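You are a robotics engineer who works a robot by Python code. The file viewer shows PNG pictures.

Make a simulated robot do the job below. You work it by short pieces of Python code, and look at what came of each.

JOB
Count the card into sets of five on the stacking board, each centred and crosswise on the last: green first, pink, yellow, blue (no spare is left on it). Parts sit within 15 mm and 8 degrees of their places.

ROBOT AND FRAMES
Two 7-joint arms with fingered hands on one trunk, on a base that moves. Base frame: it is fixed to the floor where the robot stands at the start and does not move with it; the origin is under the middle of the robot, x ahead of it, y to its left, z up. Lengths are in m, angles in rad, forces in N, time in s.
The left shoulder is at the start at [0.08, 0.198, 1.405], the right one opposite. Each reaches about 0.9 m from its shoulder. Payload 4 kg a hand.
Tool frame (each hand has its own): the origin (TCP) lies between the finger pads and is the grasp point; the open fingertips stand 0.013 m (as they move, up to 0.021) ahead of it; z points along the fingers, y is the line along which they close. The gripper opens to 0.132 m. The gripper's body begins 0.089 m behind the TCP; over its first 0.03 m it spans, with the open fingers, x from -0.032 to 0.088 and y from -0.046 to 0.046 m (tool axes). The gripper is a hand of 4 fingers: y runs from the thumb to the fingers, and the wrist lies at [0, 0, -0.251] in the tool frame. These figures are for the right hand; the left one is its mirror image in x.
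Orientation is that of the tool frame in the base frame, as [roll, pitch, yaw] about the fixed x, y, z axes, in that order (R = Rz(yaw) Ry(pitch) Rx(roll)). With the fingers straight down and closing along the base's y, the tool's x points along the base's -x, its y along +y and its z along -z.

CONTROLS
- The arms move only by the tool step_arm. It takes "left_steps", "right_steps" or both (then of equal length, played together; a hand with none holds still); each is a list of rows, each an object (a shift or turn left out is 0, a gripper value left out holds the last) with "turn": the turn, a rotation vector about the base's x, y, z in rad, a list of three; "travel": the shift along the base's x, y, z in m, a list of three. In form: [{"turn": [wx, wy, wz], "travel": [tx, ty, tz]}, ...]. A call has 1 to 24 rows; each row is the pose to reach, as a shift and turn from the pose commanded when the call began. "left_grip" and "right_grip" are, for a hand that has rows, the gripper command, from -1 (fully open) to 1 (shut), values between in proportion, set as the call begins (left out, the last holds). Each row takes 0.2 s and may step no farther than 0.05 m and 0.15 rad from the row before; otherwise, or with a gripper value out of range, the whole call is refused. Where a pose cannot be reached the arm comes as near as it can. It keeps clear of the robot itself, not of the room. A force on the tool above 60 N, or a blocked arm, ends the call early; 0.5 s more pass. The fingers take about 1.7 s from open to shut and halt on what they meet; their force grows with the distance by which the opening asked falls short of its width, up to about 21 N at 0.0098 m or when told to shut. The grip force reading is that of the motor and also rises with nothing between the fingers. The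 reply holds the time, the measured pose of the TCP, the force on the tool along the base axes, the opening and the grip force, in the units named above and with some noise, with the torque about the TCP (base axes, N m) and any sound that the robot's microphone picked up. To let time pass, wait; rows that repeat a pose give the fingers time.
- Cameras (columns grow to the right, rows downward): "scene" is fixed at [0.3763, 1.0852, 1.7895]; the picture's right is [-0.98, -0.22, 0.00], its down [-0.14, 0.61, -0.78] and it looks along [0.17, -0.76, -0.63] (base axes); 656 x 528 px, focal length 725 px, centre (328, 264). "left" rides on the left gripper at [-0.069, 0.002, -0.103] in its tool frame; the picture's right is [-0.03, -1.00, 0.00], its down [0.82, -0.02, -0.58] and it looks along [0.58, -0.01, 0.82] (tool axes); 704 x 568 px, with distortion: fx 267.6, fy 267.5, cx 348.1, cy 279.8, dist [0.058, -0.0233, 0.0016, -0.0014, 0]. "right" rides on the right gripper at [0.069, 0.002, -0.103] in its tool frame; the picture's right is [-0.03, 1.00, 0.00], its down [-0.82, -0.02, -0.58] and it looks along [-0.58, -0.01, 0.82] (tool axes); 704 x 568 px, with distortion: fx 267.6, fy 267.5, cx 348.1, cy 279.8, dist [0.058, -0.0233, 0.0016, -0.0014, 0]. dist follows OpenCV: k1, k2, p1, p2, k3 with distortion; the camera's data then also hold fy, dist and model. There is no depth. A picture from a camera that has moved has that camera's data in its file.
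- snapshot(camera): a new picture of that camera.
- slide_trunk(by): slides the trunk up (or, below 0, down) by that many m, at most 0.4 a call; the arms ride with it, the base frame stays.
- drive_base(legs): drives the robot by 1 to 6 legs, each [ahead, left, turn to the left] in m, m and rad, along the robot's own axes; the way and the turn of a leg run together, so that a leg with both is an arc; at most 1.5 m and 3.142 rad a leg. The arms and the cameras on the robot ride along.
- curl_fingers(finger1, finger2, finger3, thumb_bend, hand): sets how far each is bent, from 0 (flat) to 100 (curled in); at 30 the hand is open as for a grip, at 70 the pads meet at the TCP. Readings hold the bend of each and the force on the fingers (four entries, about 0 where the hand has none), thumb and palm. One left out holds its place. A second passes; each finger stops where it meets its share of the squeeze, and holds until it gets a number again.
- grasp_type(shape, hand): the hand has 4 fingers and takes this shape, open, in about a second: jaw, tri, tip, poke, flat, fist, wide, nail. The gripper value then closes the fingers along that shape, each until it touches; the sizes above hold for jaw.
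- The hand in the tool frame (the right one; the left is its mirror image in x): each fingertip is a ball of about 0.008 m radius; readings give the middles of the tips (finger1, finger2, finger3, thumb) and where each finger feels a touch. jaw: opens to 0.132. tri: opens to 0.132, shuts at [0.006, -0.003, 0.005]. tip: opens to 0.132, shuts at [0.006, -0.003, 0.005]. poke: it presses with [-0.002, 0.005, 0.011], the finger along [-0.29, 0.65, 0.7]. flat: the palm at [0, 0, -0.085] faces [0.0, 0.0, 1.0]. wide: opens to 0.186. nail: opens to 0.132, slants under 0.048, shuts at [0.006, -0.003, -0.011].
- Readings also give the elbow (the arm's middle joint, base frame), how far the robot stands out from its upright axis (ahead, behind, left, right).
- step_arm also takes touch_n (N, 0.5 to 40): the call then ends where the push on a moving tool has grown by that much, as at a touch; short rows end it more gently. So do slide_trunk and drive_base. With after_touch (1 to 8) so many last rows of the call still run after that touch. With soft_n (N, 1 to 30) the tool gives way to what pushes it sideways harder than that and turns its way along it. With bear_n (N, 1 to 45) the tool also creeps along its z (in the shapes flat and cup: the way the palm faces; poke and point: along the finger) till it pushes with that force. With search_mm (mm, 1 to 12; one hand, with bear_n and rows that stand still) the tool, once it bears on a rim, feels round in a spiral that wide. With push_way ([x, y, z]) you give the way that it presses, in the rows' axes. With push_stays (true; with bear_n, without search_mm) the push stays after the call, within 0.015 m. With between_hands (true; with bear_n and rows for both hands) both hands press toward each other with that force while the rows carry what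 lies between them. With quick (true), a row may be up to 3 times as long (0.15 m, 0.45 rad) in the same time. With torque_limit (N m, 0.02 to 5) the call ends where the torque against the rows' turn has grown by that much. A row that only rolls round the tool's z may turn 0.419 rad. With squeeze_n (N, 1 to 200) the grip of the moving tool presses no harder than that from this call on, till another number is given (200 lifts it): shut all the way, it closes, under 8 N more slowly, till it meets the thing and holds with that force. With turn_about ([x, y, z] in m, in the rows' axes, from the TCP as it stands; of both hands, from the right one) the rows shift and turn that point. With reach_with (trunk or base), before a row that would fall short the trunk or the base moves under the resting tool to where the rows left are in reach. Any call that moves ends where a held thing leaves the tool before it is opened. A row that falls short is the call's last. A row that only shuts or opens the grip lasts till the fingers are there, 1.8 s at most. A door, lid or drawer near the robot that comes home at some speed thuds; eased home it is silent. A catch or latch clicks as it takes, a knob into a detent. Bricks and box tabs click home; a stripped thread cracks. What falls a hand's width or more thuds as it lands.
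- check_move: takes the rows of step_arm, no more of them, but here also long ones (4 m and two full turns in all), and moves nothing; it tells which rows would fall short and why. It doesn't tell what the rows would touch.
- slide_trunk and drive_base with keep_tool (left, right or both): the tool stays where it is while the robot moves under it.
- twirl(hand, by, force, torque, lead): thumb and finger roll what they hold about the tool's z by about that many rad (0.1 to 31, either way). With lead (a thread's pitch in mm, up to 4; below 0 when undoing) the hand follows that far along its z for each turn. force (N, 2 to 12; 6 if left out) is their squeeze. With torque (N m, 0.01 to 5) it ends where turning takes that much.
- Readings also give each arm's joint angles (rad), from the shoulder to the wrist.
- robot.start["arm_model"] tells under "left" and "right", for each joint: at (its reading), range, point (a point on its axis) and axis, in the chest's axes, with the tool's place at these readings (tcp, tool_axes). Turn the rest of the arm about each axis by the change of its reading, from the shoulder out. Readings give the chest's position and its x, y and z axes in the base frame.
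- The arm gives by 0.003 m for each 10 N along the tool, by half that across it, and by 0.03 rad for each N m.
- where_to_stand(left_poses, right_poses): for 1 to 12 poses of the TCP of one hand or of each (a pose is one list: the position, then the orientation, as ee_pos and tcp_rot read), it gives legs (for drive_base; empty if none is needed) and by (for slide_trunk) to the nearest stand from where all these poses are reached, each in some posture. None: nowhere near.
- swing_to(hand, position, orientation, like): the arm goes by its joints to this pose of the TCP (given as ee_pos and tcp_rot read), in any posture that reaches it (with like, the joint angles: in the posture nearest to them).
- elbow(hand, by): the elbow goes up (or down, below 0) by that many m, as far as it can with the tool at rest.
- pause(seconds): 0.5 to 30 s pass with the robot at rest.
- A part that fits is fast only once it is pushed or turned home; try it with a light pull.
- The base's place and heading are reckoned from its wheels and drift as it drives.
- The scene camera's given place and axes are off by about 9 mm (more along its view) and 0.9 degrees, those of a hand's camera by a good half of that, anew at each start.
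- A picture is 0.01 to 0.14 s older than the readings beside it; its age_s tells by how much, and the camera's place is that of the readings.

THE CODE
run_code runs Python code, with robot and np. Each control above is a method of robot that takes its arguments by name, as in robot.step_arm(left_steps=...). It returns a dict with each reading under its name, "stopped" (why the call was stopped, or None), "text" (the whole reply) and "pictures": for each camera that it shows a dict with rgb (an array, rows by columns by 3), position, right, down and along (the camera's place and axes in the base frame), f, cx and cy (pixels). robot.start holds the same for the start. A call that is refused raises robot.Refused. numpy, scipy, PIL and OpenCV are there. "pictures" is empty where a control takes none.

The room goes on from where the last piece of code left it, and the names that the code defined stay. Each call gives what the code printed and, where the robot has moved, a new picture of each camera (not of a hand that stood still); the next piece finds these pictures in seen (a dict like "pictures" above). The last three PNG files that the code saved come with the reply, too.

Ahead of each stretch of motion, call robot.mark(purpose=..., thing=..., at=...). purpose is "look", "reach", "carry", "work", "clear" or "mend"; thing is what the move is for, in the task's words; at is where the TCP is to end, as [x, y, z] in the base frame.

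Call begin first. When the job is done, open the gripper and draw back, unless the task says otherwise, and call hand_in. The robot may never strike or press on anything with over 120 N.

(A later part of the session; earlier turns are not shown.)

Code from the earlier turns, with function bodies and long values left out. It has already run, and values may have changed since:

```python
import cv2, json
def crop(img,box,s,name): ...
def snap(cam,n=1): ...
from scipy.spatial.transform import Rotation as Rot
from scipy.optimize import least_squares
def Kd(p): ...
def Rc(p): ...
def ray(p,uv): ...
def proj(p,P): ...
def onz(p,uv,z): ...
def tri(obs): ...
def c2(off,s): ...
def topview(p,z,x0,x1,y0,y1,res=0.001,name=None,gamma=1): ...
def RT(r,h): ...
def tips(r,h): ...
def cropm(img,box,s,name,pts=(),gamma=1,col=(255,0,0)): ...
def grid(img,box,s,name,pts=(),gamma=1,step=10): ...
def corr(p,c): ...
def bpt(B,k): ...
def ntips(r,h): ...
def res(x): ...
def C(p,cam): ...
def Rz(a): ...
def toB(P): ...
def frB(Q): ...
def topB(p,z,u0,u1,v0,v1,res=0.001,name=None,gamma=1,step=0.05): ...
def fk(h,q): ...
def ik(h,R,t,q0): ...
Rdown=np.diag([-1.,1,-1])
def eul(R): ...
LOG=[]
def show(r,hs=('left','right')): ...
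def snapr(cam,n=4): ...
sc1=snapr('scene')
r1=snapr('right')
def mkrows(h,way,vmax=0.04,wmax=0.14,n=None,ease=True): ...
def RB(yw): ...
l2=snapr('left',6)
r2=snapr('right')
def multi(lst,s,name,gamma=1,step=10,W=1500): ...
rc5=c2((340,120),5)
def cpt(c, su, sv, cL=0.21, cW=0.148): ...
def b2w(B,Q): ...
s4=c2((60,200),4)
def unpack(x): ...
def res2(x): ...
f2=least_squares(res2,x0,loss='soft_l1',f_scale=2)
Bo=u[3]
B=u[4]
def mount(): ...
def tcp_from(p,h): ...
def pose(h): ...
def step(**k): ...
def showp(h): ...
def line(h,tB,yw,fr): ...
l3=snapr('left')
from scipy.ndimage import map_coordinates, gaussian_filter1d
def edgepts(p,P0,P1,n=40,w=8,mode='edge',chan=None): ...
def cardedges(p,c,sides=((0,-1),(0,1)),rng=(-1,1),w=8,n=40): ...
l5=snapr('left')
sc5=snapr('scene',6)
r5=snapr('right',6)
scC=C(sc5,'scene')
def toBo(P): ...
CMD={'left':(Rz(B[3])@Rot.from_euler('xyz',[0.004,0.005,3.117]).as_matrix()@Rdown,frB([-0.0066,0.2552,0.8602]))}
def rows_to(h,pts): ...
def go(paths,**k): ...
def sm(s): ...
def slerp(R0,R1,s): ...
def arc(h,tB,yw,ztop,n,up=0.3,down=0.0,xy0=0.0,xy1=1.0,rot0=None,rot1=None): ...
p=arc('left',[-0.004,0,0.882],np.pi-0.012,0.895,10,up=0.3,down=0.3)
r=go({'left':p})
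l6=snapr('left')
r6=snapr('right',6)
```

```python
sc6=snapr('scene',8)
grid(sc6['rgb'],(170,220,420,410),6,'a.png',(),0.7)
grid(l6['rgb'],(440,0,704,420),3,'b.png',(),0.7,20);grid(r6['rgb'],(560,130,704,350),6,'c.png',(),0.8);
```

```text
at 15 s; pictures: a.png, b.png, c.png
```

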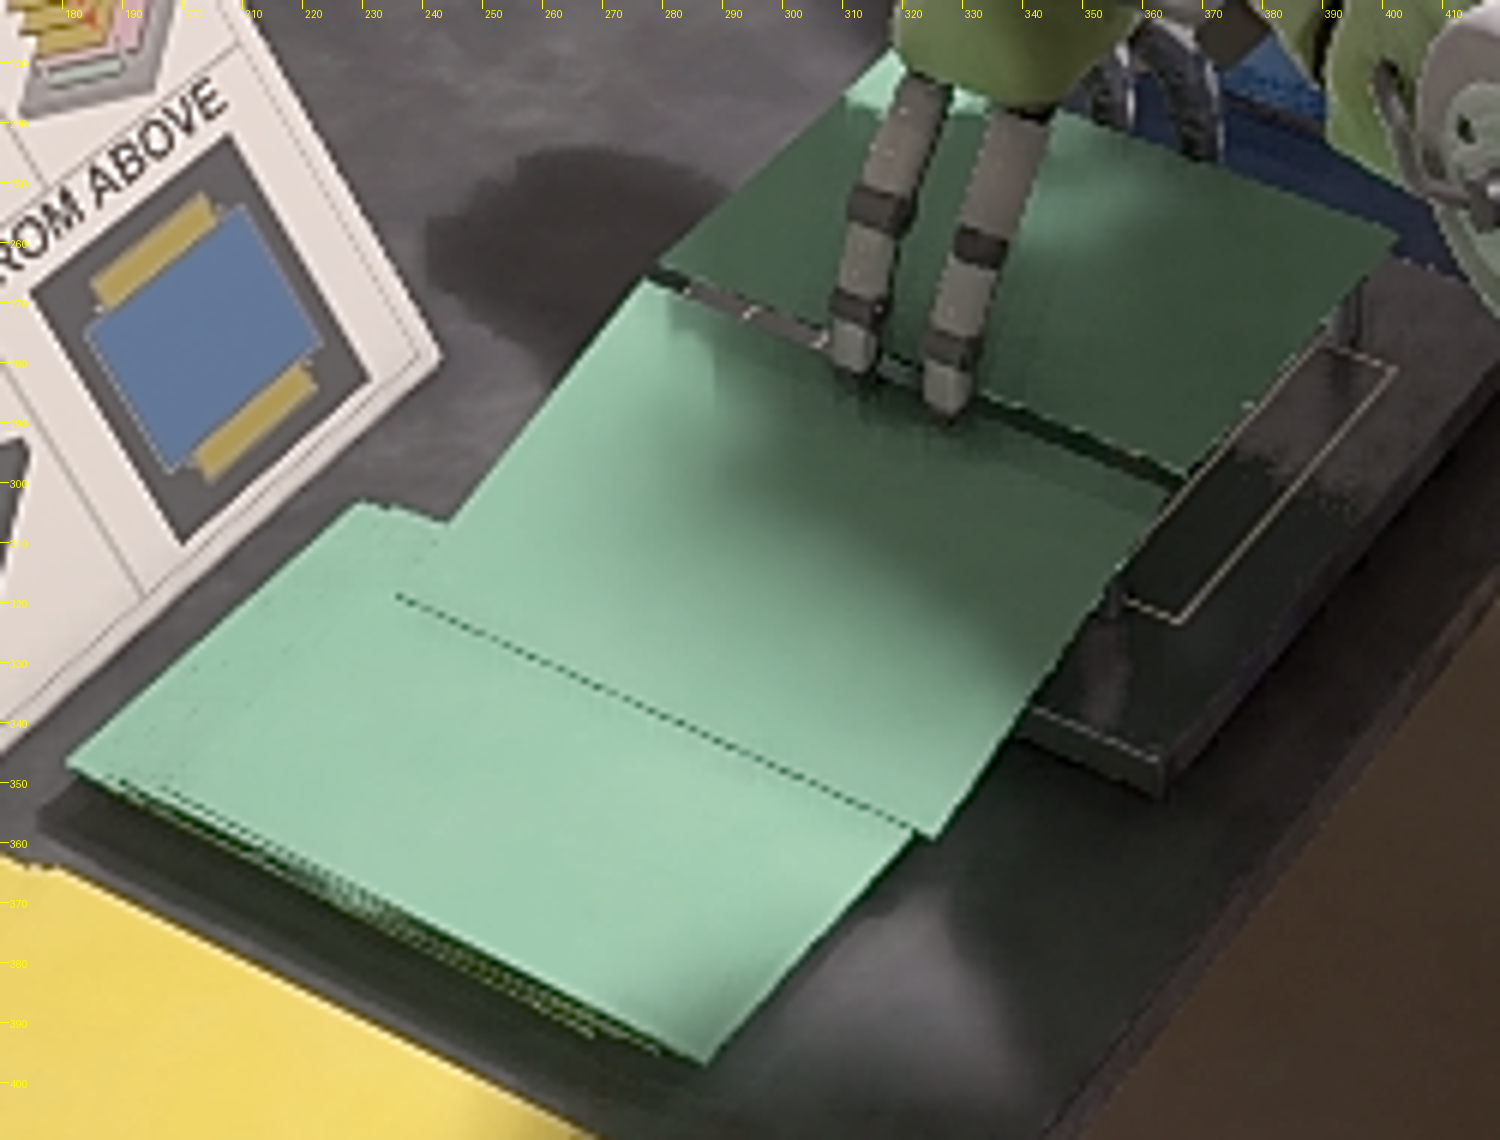

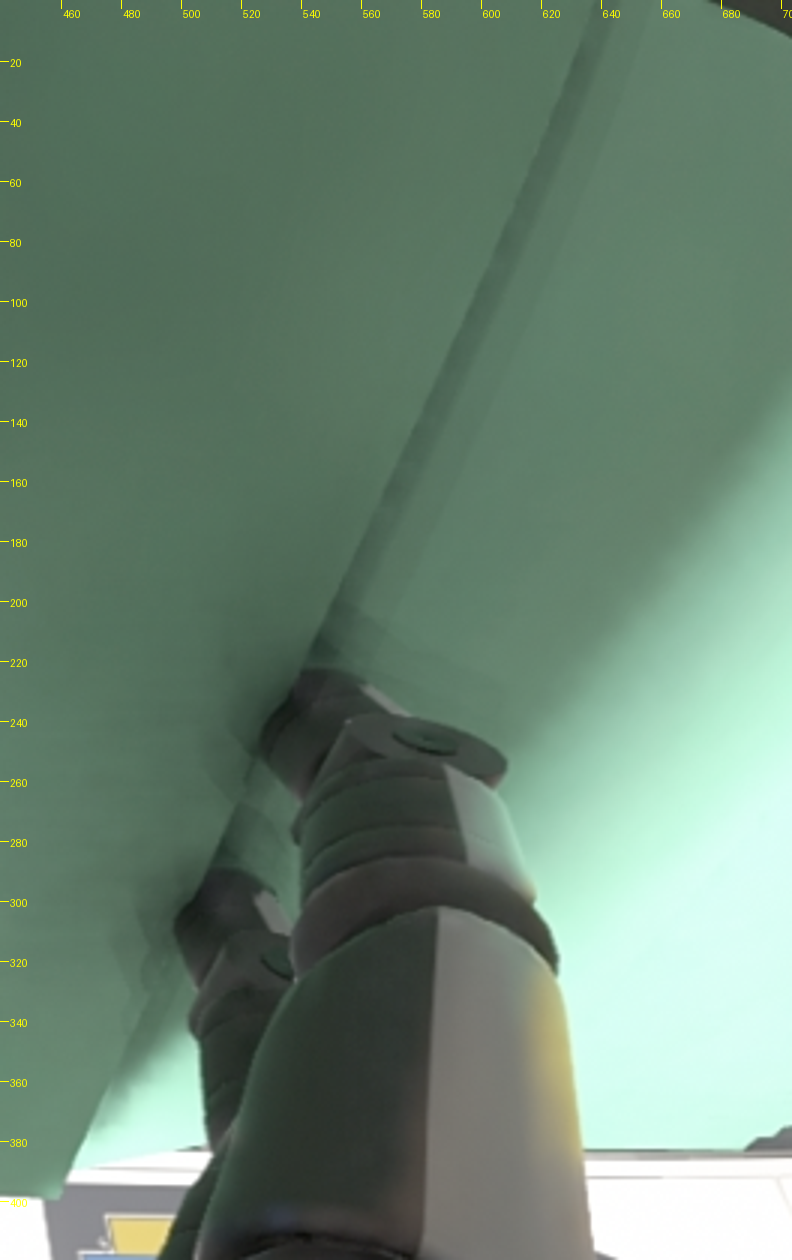

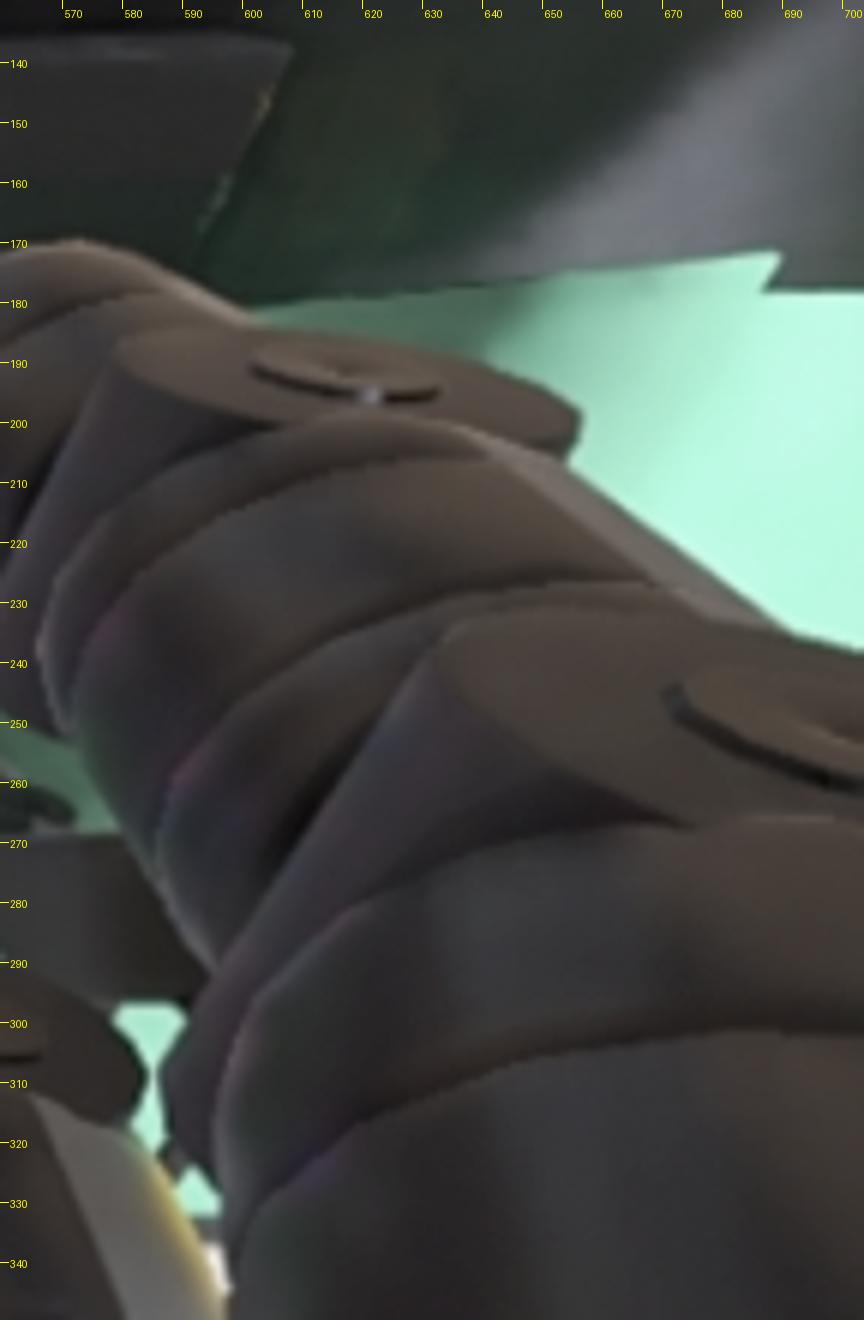

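```python
s6=c2((170,220),6); scC=C(sc6,'scene')
print('fallen R edge',toBo(onz(scC,s6(645,279),0.87)),toBo(onz(scC,s6(1172,491),0.87)))
print('fallen L edge',toBo(onz(scC,s6(395,593),0.8385)),toBo(onz(scC,s6(935,838),0.8385)),toB(onz(C(r6,'right'),(690,171.5),0.8385)))
print('pile top',toBo(onz(scC,s6(706,1064),0.837)))
# pose of held card from left + right + scene corners
def c6(x,su,sv): return x[:3]+Rot.from_euler('xyz',x[3:6]).as_matrix()@np.array([su*.105,sv*.074,0])
ob=[(C(r6,'right'),B,-1,-1,rc5(421,339)),(C(r6,'right'),B,1,-1,rc5(321,1080)),(C(l6,'left'),B,1,-1,(247.8,395.8)),(C(l6,'left'),B,1,1,(459.3,399.3)),
(scC,Bo,-1,-1,s6(1399,236)),(scC,Bo,-1,1,s6(1187,475)),(scC,Bo,1,1,s6(657,261))]
ff=least_squares(lambda x:np.concatenate([proj(p,b2w(b,c6(x,su,sv)))[0]-uv for p,b,su,sv,uv in ob]),[0,0,0.88,0,0,0]); print(ff.x,ff.fun)
# held card edges in the left picture at several trial heights
for z in (0.876,0.878,0.880):
    E=cardedges(C(l6,'left'),[-0.004,0.001,z,-0.015],rng=(-0.85,1),w=6,n=20); print(z,{k:np.round(v[[0,3,6,-4,-2],:2]*1000,1).tolist() for k,v in E.items()})
print('peg in left',toB(onz(C(l6,'left'),(234.5,364.5),0.866)),toB(onz(C(l6,'left'),(124,53),0.866)))
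```

```text
fallen R edge [0.1087 0.0737 0.87  ] [-0.1014  0.0736  0.87  ]
fallen L edge [0.1075 0.2191 0.8385] [-0.1026  0.219   0.8385] [-0.1015  0.2228  0.8385]
pile top [-0.0937  0.3291  0.837 ]
[-0.0024  0.0008  0.8797  0.0107  0.007  -0.0049] [-0.1562 -0.2893 -0.3345 -1.3075  0.4603  0.7303 -0.2254  0.1411  0.5597 -0.1338 -0.3423 -0.1645 -0.1807  0.3905]
0.876 {(0, -1): [[-83.7, -73.6], [-52.9, -74.1], [-22.8, -72.7], [69.7, -75.2], [89.9, -75.0]], (0, 1): [[-91.7, 78.3], [-60.7, 78.1], [-29.8, 77.8], [73.3, 77.2], [93.9, 77.0]]}
0.878 {(0, -1): [[-83.9, -72.6], [-53.3, -72.9], [-23.3, -71.5], [69.0, -73.7], [89.3, -73.8]], (0, 1): [[-92.0, 77.0], [-61.1, 76.8], [-30.4, 76.5], [72.5, 75.7], [93.1, 75.5]]}
0.88 {(0, -1): [[-84.2, -71.4], [-53.7, -71.6], [-23.7, -70.3], [68.4, -72.4], [88.8, -72.6]], (0, 1): [[-92.3, 75.4], [-61.7, 75.3], [-31.0, 75.0], [71.6, 74.2], [92.1, 74.0]]}
peg in left [ 0.0831 -0.0831  0.866 ] [-0.0832 -0.0811  0.866 ]
at 15 s; pictures: none, as the robot has not moved
```

```python
def RBr(yw,roll=0,pitch=0): return Rz(B[3])@Rot.from_rotvec([roll,pitch,0]).as_matrix()@Rz(yw)@Rdown
yw=np.pi-0.006
pts=[(np.array([-0.001,v,z]),RBr(yw,a)) for v,z,a in [(-0.010,0.883,-0.01),(-0.021,0.881,-0.045),(-0.024,0.878,-0.07),(-0.019,0.877,-0.07),(-0.012,0.877,-0.07),(-0.005,0.8765,-0.07),(0.001,0.876,-0.07),(0.004,0.876,-0.07)]]
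robot.mark(purpose='mend',thing='fallen green card',at=[float(a) for a in frB(pts[-1][0])])
r=go({'left':pts}); show(r,['left']); showp('left')
l7=snapr('left'); r7=snapr('right',6); sc7=snapr('scene',8)
grid(sc7['rgb'],(170,220,420,410),6,'a.png',(),0.7)
```

```text
t 17.4 stopped None
left B [-0.0006  0.005   0.8756] rot [-0.003  0.101  3.13 ] F [-0.4, 0.1, -0.6] gap 0.1485 gf 3.5 ff [1.2, 1.8, 1.5, 0.0, 1.5, 0.0]
["left joints allow a turn about the tool's z of: [4.363, -1.745]"]
left true TCP in B [-0.0005  0.0042  0.8756] rpy [0.0652 0.003  3.1345]
at 17 s; pictures: scene, left, a.png
```

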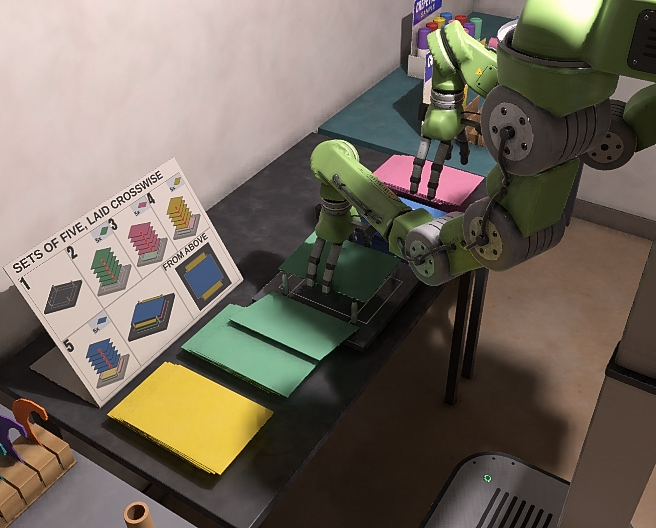

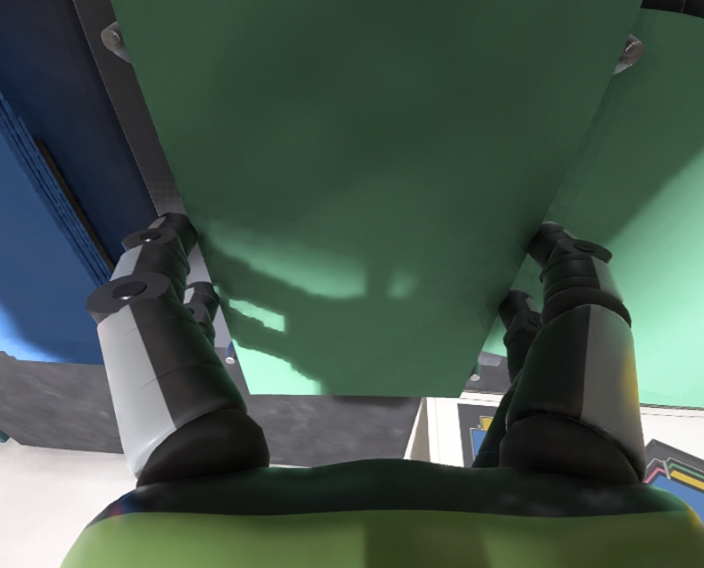

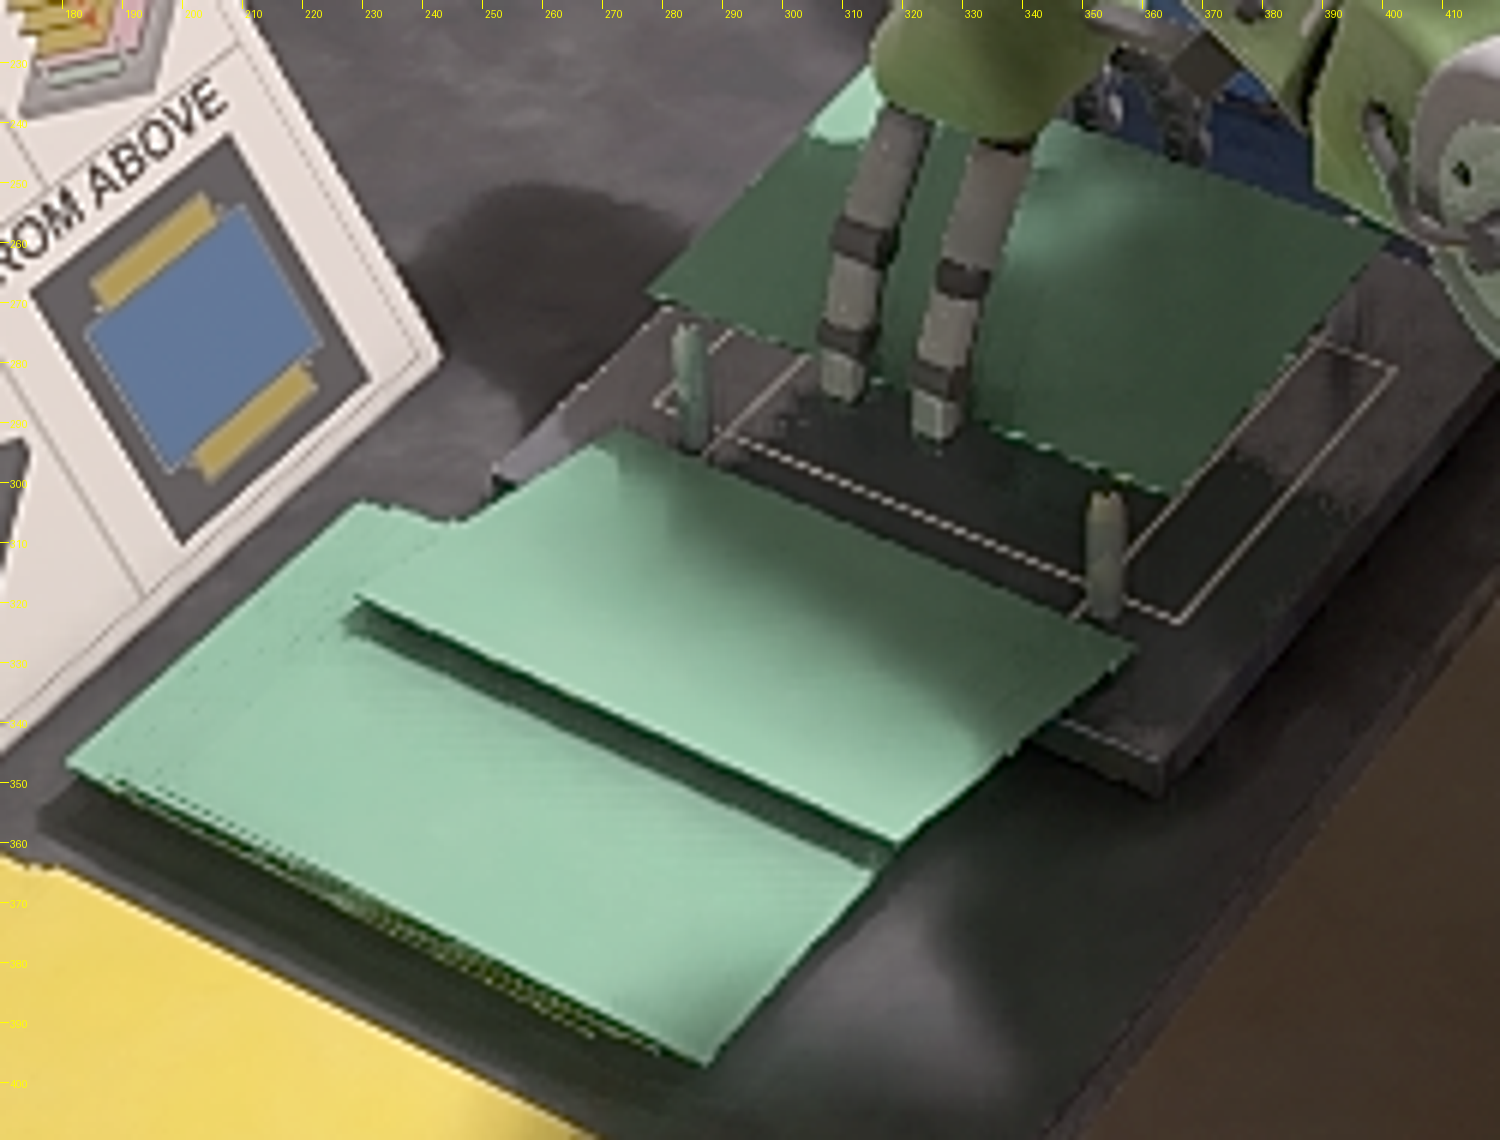

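```python
scC=C(sc7,'scene')
print('fallen R edge',toBo(onz(scC,s6(622,427),0.8165)),toBo(onz(scC,s6(1137,652),0.8165)))
yw=np.pi+0.002
pts=[(np.array([0.0,v,z]),RBr(yw,a)) for v,z,a in [(0.0005,0.876,-0.045),(-0.0008,0.871,-0.015),(-0.001,0.860,0),(-0.001,0.845,0),(-0.001,0.833,0),(-0.001,0.829,0)]]
robot.mark(purpose='carry',thing='green card',at=[float(a) for a in frB([0,0,0.823])])
r=go({'left':pts}); show(r,['left']); showp('left')
l8=snapr('left')
r=go({'left':[(np.array([0,-0.001,z]),RBr(yw)) for z in (0.827,0.825,0.823,0.821,0.819)]},touch_n=1.5); show(r,['left']); showp('left'); print(r['left_fingertips'])
l9=snapr('left')
grid(l9['rgb'],(0,0,704,568),2,'a.png',(),0.7,50);
```

```text
fallen R edge [0.1089 0.0927 0.8165] [-0.1022  0.096   0.8165]
t 19.1 stopped None
left B [ 0.0006 -0.0003  0.8295] rot [-0.002  0.002 -3.14 ] F [-0.2, 0.2, -0.3] gap 0.1485 gf 3.2 ff [1.1, 1.8, 1.5, 0.1, 1.5, 0.0]
["left joints allow a turn about the tool's z of: [4.538, -1.571]"]
left true TCP in B [ 0.0007 -0.0016  0.8302] rpy [-0.0025 -0.0005 -3.1409]
t 20.3 stopped stopped in row 4 (left hand): the force on the tool changed by as much as was asked; the commanded pose now lies on the row's line, as far along as the tool got
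left B [0.0017 0.     0.8263] rot [-0.002  0.002 -3.14 ] F [-1.4, 0.7, 0.9] gap 0.1485 gf 2.6 ff [1.4, 2.0, 1.9, 0.1, 1.8, 0.1]
["left joints allow a turn about the tool's z of: [4.538, -1.571]", "stopped in row 4 (left hand): the force on the tool changed by as much as was asked; the commanded pose now lies on the row's line, as far along as the tool got"]
left true TCP in B [0.0023 0.0004 0.8269] rpy [-0.0017  0.0008  3.1415]
[[-0.0182, 0.0809, 0.0002], [0.0187, 0.0817, 0.0007], [0.0176, -0.0805, 0.0013], [-0.0196, -0.0794, 0.0007]]
at 20 s; pictures: scene, left, a.png
```

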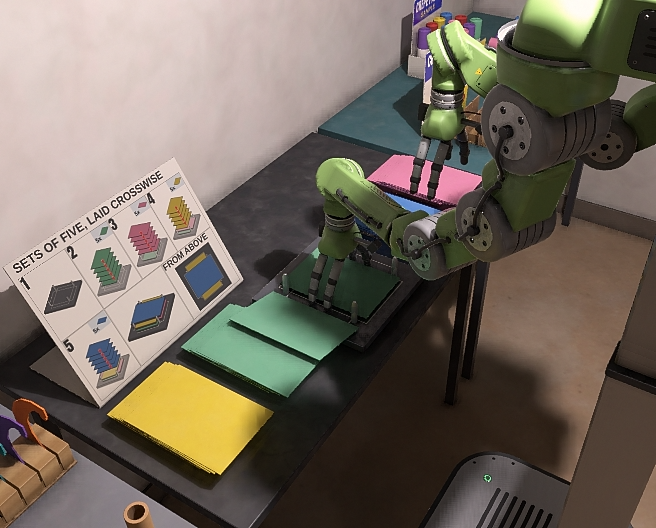

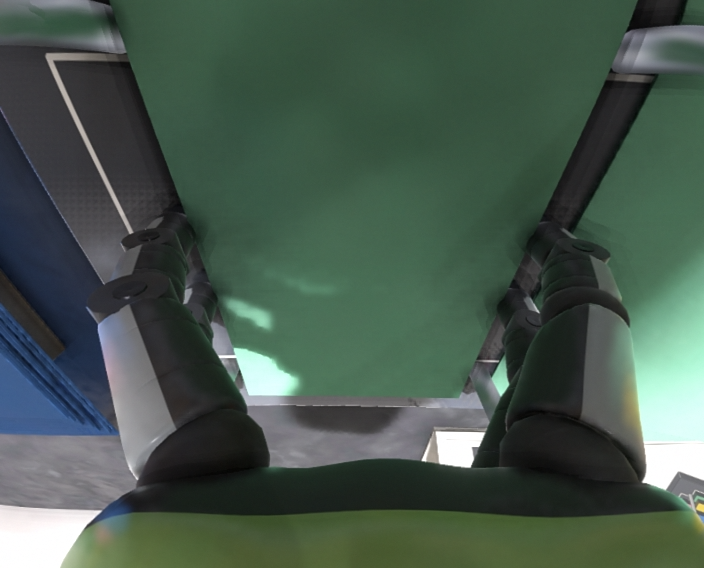

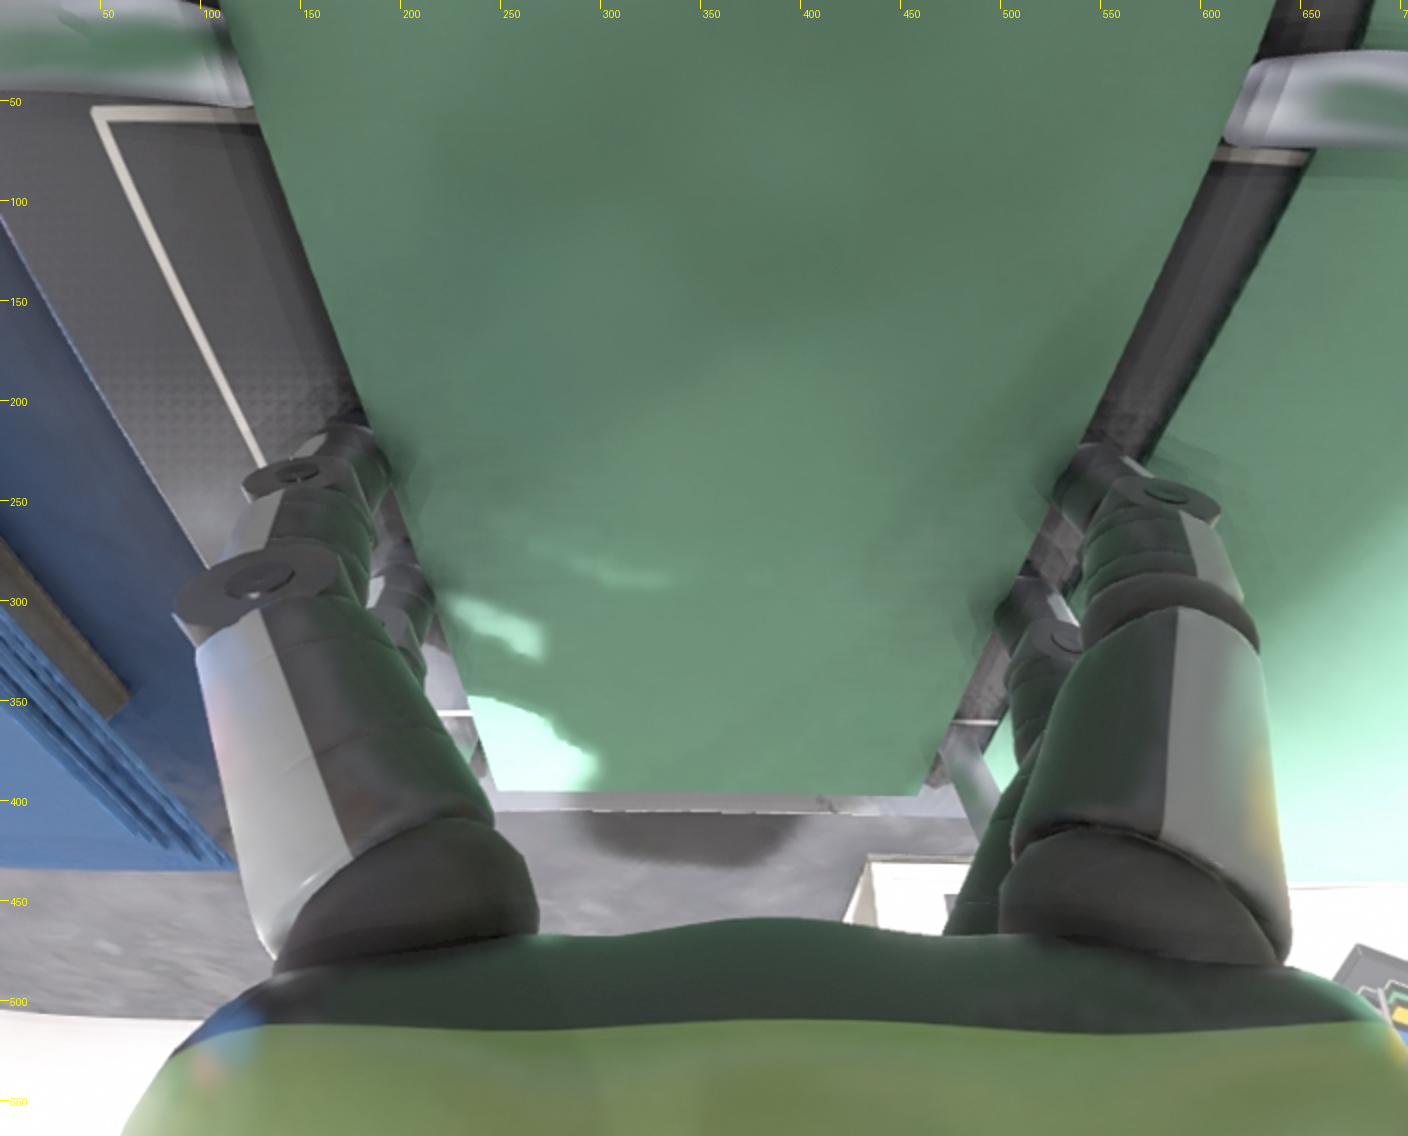

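```python
def segs(Bx):
    out=[]
    for kind in 'AB':
        cs=[bpt(Bx,(kind,a,b)) for a,b in ((-1,-1),(-1,1),(1,1),(1,-1))]
        out+=[(cs[i],cs[(i+1)%4]) for i in range(4)]
    return out
def ridge(p,Bx,w=6,n=40):
    out=[]; im=p['rgb'].astype(float)
    for i,(a,b) in enumerate(segs(Bx)):
        c=(np.array([a,b])-p['position'])@Rc(p)
        e=edgepts(p,a,b,n,w,'ridge')
        for x,y,gv,s in e:
            P=a+(b-a)*s; cc=(P-p['position'])@Rc(p)
            if cc[2]<=0 or (cc[0]**2+cc[1]**2)/cc[2]**2>3: continue
            if s<0.04 or s>0.96: continue
            t=proj(p,P+(b-a)*1e-3)[0]-proj(p,P)[0]; t/=np.linalg.norm(t); nn=np.array([-t[1],t[0]]); hw=0.0015/cc[2]*267+2.5
            g=lambda q:np.array([map_coordinates(im[...,k],[[q[1]],[q[0]]],order=1,mode='nearest')[0] for k in range(3)])
            q=np.array([x,y]); m,l,r_=g(q),g(q+nn*hw),g(q-nn*hw)
            if m.mean()>max(l.mean(),r_.mean())+25 and abs(l.mean()-r_.mean())<22 and np.ptp(m)<28 and np.ptp(l)<28 and np.ptp(r_)<28: out.append((i,x,y))
    return np.array(out)
VIEWS={'l2':(l2,'left'),'l3':(l3,'left'),'l5':(l5,'left'),'l8':(l8,'left'),'l9':(l9,'left'),'r1':(r1,'right'),'r2':(r2,'right'),'r6':(r6,'right')}
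RID={k:ridge(C(p,h),B) for k,(p,h) in VIEWS.items()}; print({k:len(v) for k,v in RID.items()})
def und(p,uv):
    K,d=Kd(p); x=cv2.undistortPointsIter(np.array(uv,float).reshape(-1,1,2),K,d,None,None,(3,100,1e-10))[:,0]; return np.c_[x,np.ones(len(x))]
def lineres(p,xn,A,Bb):
    a=(A-p['position'])@Rc(p); b=(Bb-p['position'])@Rc(p); l=np.cross(a,b); return (l*xn).sum(1)/np.linalg.norm(l[:,:2],axis=1)*p['f']
XN={k:und(VIEWS[k][0],v[:,1:]) for k,v in RID.items()}
def res3(x,detail=False):
    cs,cr,cl,Bo_,Bn,cd,dim=unpack(x); o=list(res2(x)); sg=np.array(segs(Bn)); D={}
    for k,v in RID.items():
        p,h=VIEWS[k]; i=v[:,0].astype(int); e=lineres(corr(p,cl if h=='left' else cr),XN[k],sg[i,0],sg[i,1]); D[k]=e; o+=list(e/0.8)
    o+=list((dim-[0.21,0.148])/0.0001)
    return D if detail else np.array(o)
f3=least_squares(res3,f2.x,loss='soft_l1',f_scale=1.5); u3=unpack(f3.x)
for a in u3: print(a)
print({k:(round(float(np.median(np.abs(e))),2),round(float(np.percentile(np.abs(e),90)),2)) for k,e in res3(f3.x,True).items()})
print(np.sqrt(np.diag(np.linalg.inv(f3.jac.T@f3.jac))))
print(mount()[:2])
```

```text
{'l2': 107, 'l3': 48, 'l5': 71, 'l8': 21, 'l9': 19, 'r1': 245, 'r2': 238, 'r6': 109}
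[ 0.0068 -0.0061 -0.0267  0.0022  0.0045  0.0218]
[-0.0009  0.0041  0.0252 -0.0123 -0.     -0.0051]
[-0.0062 -0.0008 -0.0039 -0.0045  0.0036 -0.0037]
[ 0.5914 -0.0518  0.8161 -0.3621  0.2139  0.152   0.2684  0.0829  0.0518]
[ 0.5897 -0.052   0.8161 -0.362   0.2139  0.152   0.2684  0.0829  0.0518]
{'g': array([-0.0063,  0.2553,  0.8417, -0.0205]), 'y': array([0.0102, 0.4437, 0.838 , 0.0052]), 'gb': array([ 0.049 ,  0.2563,  0.8291, -0.0131])}
[0.21  0.148]
{'l2': (0.15, 0.27), 'l3': (2.37, 3.79), 'l5': (2.53, 2.84), 'l8': (2.08, 2.35), 'l9': (1.7, 2.14), 'r1': (0.34, 0.53), 'r2': (0.28, 0.55), 'r6': (0.23, 0.67)}
[0.0026 0.0036 0.0025 0.0024 0.0018 0.0021 0.0006 0.0006 0.0006 0.0014 0.0015 0.0013 0.0003 0.0006 0.0007 0.0015 0.0009 0.0007 0.0005 0.0004 0.0008 0.0017
 0.0002 0.0002 0.0005 0.0002 0.0002 0.0003 0.0003 0.001  0.0003 0.0003 0.0009 0.0021 0.0006 0.0007 0.001  0.0049 0.0009 0.0009 0.0012 0.0065 0.0001 0.0001]
(array([-0.0692,  0.0015, -0.1042]), 4)
at 20 s; pictures: none, as the robot has not moved
```

```python
D=res3(f3.x,True)
for k in D:
    i=RID[k][:,0].astype(int); print(k,{int(j):(int((i==j).sum()),round(float(np.median(D[k][i==j])),2)) for j in np.unique(i)})
for k in ('l3','l5','l8','l9'):
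    p,h=VIEWS[k]; i=RID[k][:,0].astype(int); sg=np.array(segs(u3[4]))
    ft=least_squares(lambda d:np.r_[lineres(corr(p,u3[2]),XN[k],sg[i,0]+d,sg[i,1]+d),d*30],np.zeros(3),loss='soft_l1'); print(k,ft.x@Rz(B[3]),np.median(np.abs(ft.fun)))
print([ (q['clock'],q['robot x, y, heading'],q['chest position']) for q in LOG])
```

```text
l2 {0: (10, -0.0), 1: (22, -0.15), 2: (8, 0.04), 3: (1, -0.14), 4: (14, 0.11), 5: (36, -0.26), 6: (16, -0.02)}
l3 {1: (9, -3.12), 2: (15, 1.24), 5: (16, -3.62), 6: (8, 1.15)}
l5 {1: (16, 2.82), 2: (21, -0.7), 4: (1, -2.06), 5: (20, 2.61), 6: (13, -0.54)}
l8 {6: (4, -0.63), 7: (17, -2.08)}
l9 {4: (1, -0.09), 6: (3, -0.99), 7: (15, 1.74)}
r1 {0: (36, -0.44), 1: (28, 0.38), 2: (36, 0.22), 3: (32, -0.31), 4: (29, -0.46), 5: (17, 0.4), 6: (31, 0.37), 7: (36, -0.22)}
r2 {0: (36, 0.22), 1: (26, -0.57), 2: (36, -0.32), 3: (28, 0.27), 4: (28, 0.24), 5: (17, -0.53), 6: (31, -0.22), 7: (36, 0.22)}
r6 {0: (32, 0.56), 1: (2, -0.67), 2: (5, -0.35), 3: (25, 0.1), 4: (5, 0.43), 6: (4, -0.28), 7: (36, -0.04)}
l3 [-0.      0.0009 -0.0011] 0.06011586384379241
l5 [-0.0009 -0.0003  0.0015] 0.09416235510029897
l8 [ 0.0001 -0.0005  0.0005] 0.25074581788630645
l9 [0.     0.0015 0.0008] 0.1542328641337991
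[(8.8, [0.1252, 0.1333, -0.375], [0.1293, 0.1314, 1.4042]), (10.1, [0.1252, 0.1333, -0.375], [0.1293, 0.1315, 1.4043]), (11.2, [0.1252, 0.1333, -0.375], [0.1292, 0.1314, 1.4043]), (12.2, [0.1252, 0.1333, -0.375], [0.1292, 0.1315, 1.4042]), (15.4, [0.1252, 0.1333, -0.375], [0.1291, 0.1309, 1.4035]), (17.4, [0.1252, 0.1334, -0.375], [0.1292, 0.131, 1.4034]), (19.1, [0.1252, 0.1334, -0.375], [0.1291, 0.1308, 1.4034]), (20.3, [0.1252, 0.1334, -0.375], [0.1293, 0.1307, 1.4034])]
at 20 s; pictures: none, as the robot has not moved
```

```python
yw=np.pi+0.002
CMD['left']=(RBr(yw),frB([0.0003,-0.001,0.8258]))
robot.mark(purpose='clear',thing='green card',at=[float(a) for a in CMD['left'][1]])
r=step(left_steps=[{'travel':[0,0,0]}],left_grip=-0.72); show(r,['left']); showp('left'); print(r['left_fingertips'])
l10=snapr('left'); r10=snapr('right')
pts=[(np.array([0.002,v,z]),RBr(yw,a)) for v,z,a in [(0.0,0.8285,-0.04),(0.004,0.828,-0.06),(0.011,0.8278,-0.06),(0.019,0.8278,-0.06),(0.026,0.8278,-0.06),(0.027,0.830,-0.06),(0.022,0.836,-0.06),(0.019,0.841,-0.06)]]
robot.mark(purpose='mend',thing='fallen green card',at=[float(a) for a in frB(pts[-1][0])])
r=go({'left':pts}); show(r,['left']); showp('left')
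l11=snapr('left'); r11=snapr('right',6); sc11=snapr('scene',8)
grid(sc11['rgb'],(170,220,420,410),6,'a.png',(),0.7)
```

```text
t 21.7 stopped None
left B [0.0014 0.0002 0.826 ] rot [ 0.002  0.003 -3.14 ] F [0.7, 0.4, -0.3] gap 0.1601 gf 0.1 ff [0.1, 0.0, 0.0, 0.1, 0.0, 0.0]
["left joints allow a turn about the tool's z of: [4.538, -1.571]"]
left true TCP in B [0.002  0.0007 0.8267] rpy [-0.0011  0.0014  3.1412]
[[-0.0185, 0.0883, -0.0024], [0.0177, 0.088, -0.0034], [0.0177, -0.0878, -0.0031], [-0.0196, -0.0878, -0.0036]]
t 23.6 stopped None
left B [0.0032 0.0204 0.8414] rot [-0.001  0.084  3.138] F [0.0, -0.1, 0.3] gap 0.1596 gf 0.1 ff [0.0, 0.1, 0.0, 0.0, 0.0, 0.0]
["left joints allow a turn about the tool's z of: [4.363, -1.571]"]
left true TCP in B [0.0018 0.0197 0.8422] rpy [ 0.0527 -0.0011 -3.1413]
at 24 s; pictures: scene, left, a.png
```

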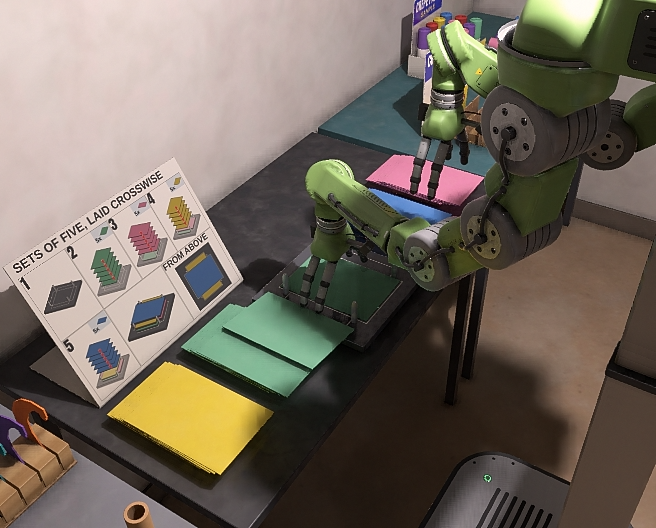

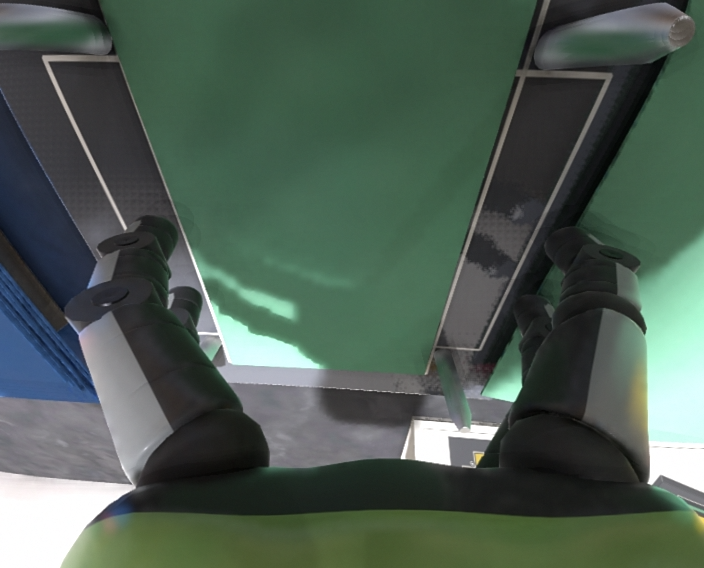

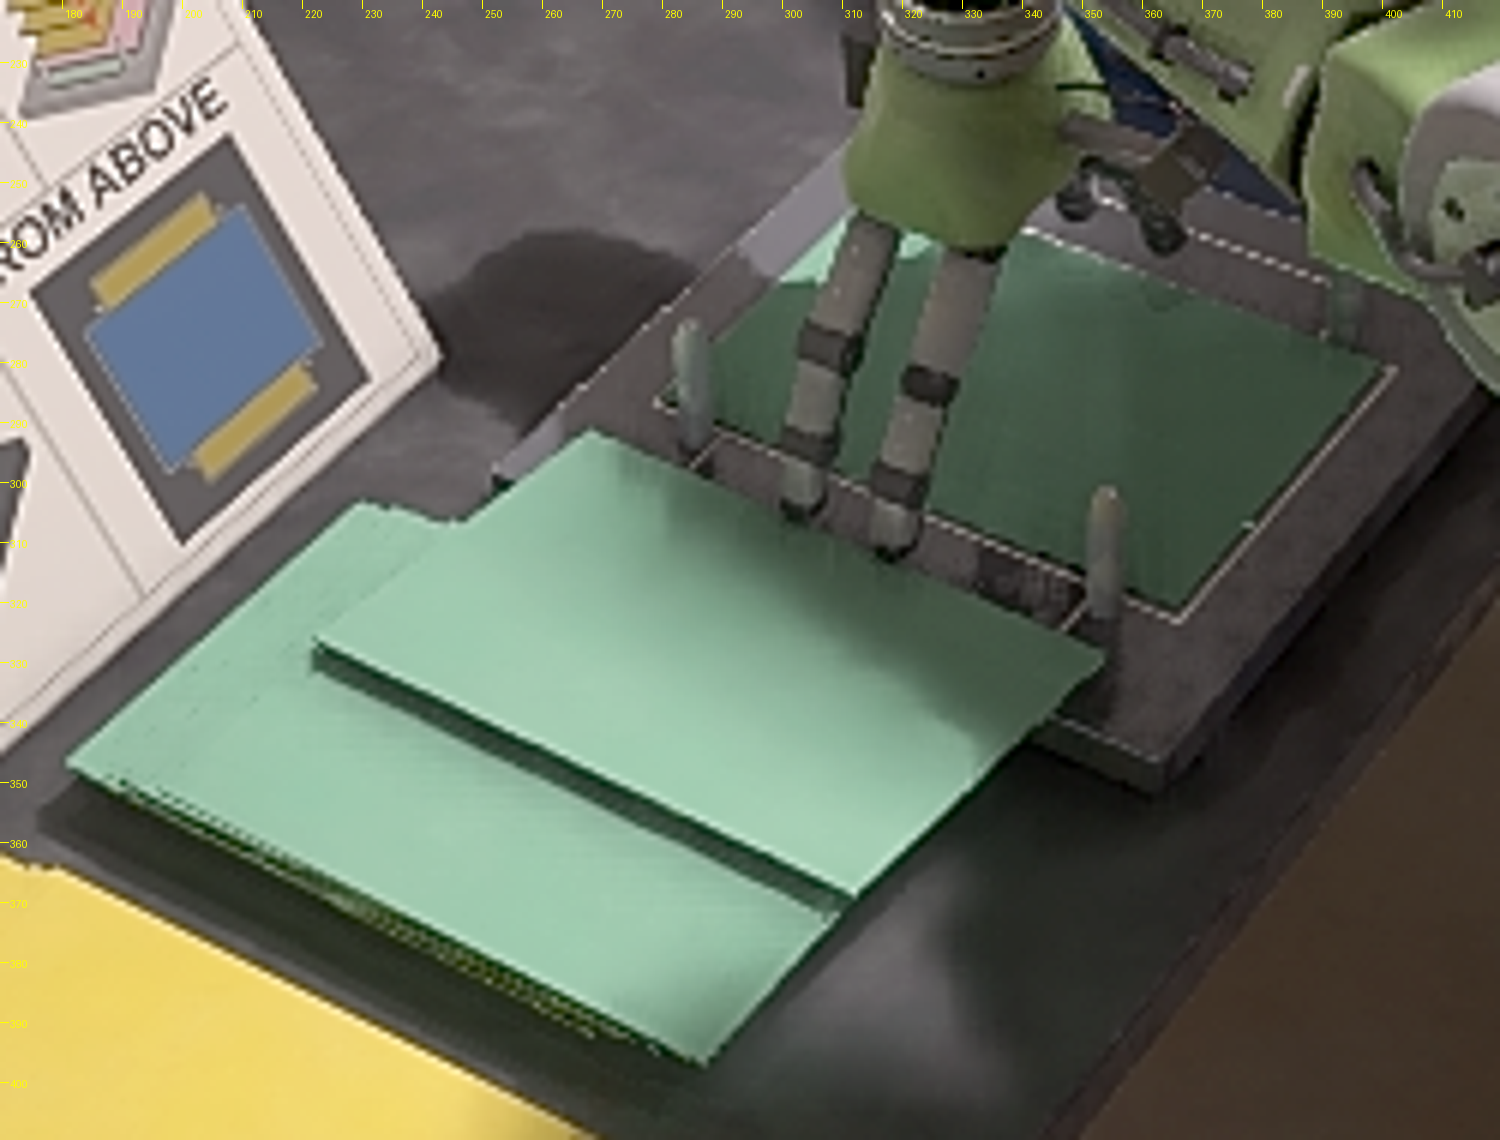

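```python
CAL={'scene':u3[0],'right':u3[1],'left':u3[2]}; Bo=u3[3]; Bprev=B.copy(); B=u3[4]
print('cmd in new B',toB(CMD['left'][1]))
scC=C(sc11,'scene')
ob=[(scC,Bo,1,-1,s6(591,429)),(scC,Bo,-1,-1,s6(1107,659)),(scC,Bo,-1,1,s6(857,895)),(scC,Bo,1,1,s6(313,638)),(C(l11,'left'),B,1,-1,(481,396))]
ff=least_squares(lambda x:np.concatenate([proj(p,b2w(b,c6(x,su,sv)))[0]-uv for p,b,su,sv,uv in ob]),[0,0.19,0.84,0.1,0,0]); print(ff.x,ff.fun); print([c6(ff.x,a,b) for a in(-1,1) for b in (-1,1)])
for z in (0.8179,):
    E=cardedges(C(l11,'left'),[0.002,0.0,z,0],sides=((0,-1),(0,1),(1,0)),rng=(-0.85,1),w=4,n=20); print(z,{k:np.round(v[[0,3,6,-4,-2],:2]*1000,1).tolist() for k,v in E.items()})
```

```text
cmd in new B [0.0009 0.0191 0.841 ]
[ 0.0036  0.1862  0.8401  0.1317 -0.0139 -0.0063] [-0.5279 -0.4861  0.3481 -0.4905  0.0027  0.5085 -0.2628 -0.5169  0.1082 -0.3423]
[array([-0.1017,  0.1135,  0.829 ]), array([-0.101 ,  0.2602,  0.8484]), array([0.1083, 0.1122, 0.8319]), array([0.1089, 0.2589, 0.8513])]
0.8179 {(0, -1): [[-87.3, -73.6], [-56.1, -75.6], [-25.2, -76.0], [77.2, -75.8], [97.7, -75.8]], (0, 1): [[-87.1, 74.6], [-56.5, 74.5], [-25.8, 74.4], [77.0, 76.1], [97.5, 76.2]], (1, 0): [[109.1, -67.1], [109.2, -45.9], [108.8, -24.7], [108.5, 45.7], [108.6, 59.8]]}
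at 24 s; pictures: none, as the robot has not moved
```

```python
yw=np.pi-0.002
pts=[(np.array([0.0025,v,z]),RBr(yw,a)) for v,z,a in [(0.013,0.8415,-0.06),(0.009,0.8415,-0.06),(0.009,0.8415,-0.06)]]
robot.mark(purpose='mend',thing='fallen green card',at=[float(a) for a in frB([0.0025,0.084,0.8415])])
r=go({'left':pts}); show(r,['left'])
sc12=snapr('scene',8); grid(sc12['rgb'],(170,220,420,410),6,'a.png',(),0.7);
```

```text
t 24.4 stopped None
left B [0.0023 0.0088 0.842 ] rot [0.002 0.084 3.136] F [0.0, 0.3, 0.6] gap 0.1596 gf 0.1 ff [0.0, 0.0, 0.0, 0.1, 0.0, 0.0]
["left joints allow a turn about the tool's z of: [4.363, -1.571]"]
at 24 s; pictures: scene, left, a.png
```

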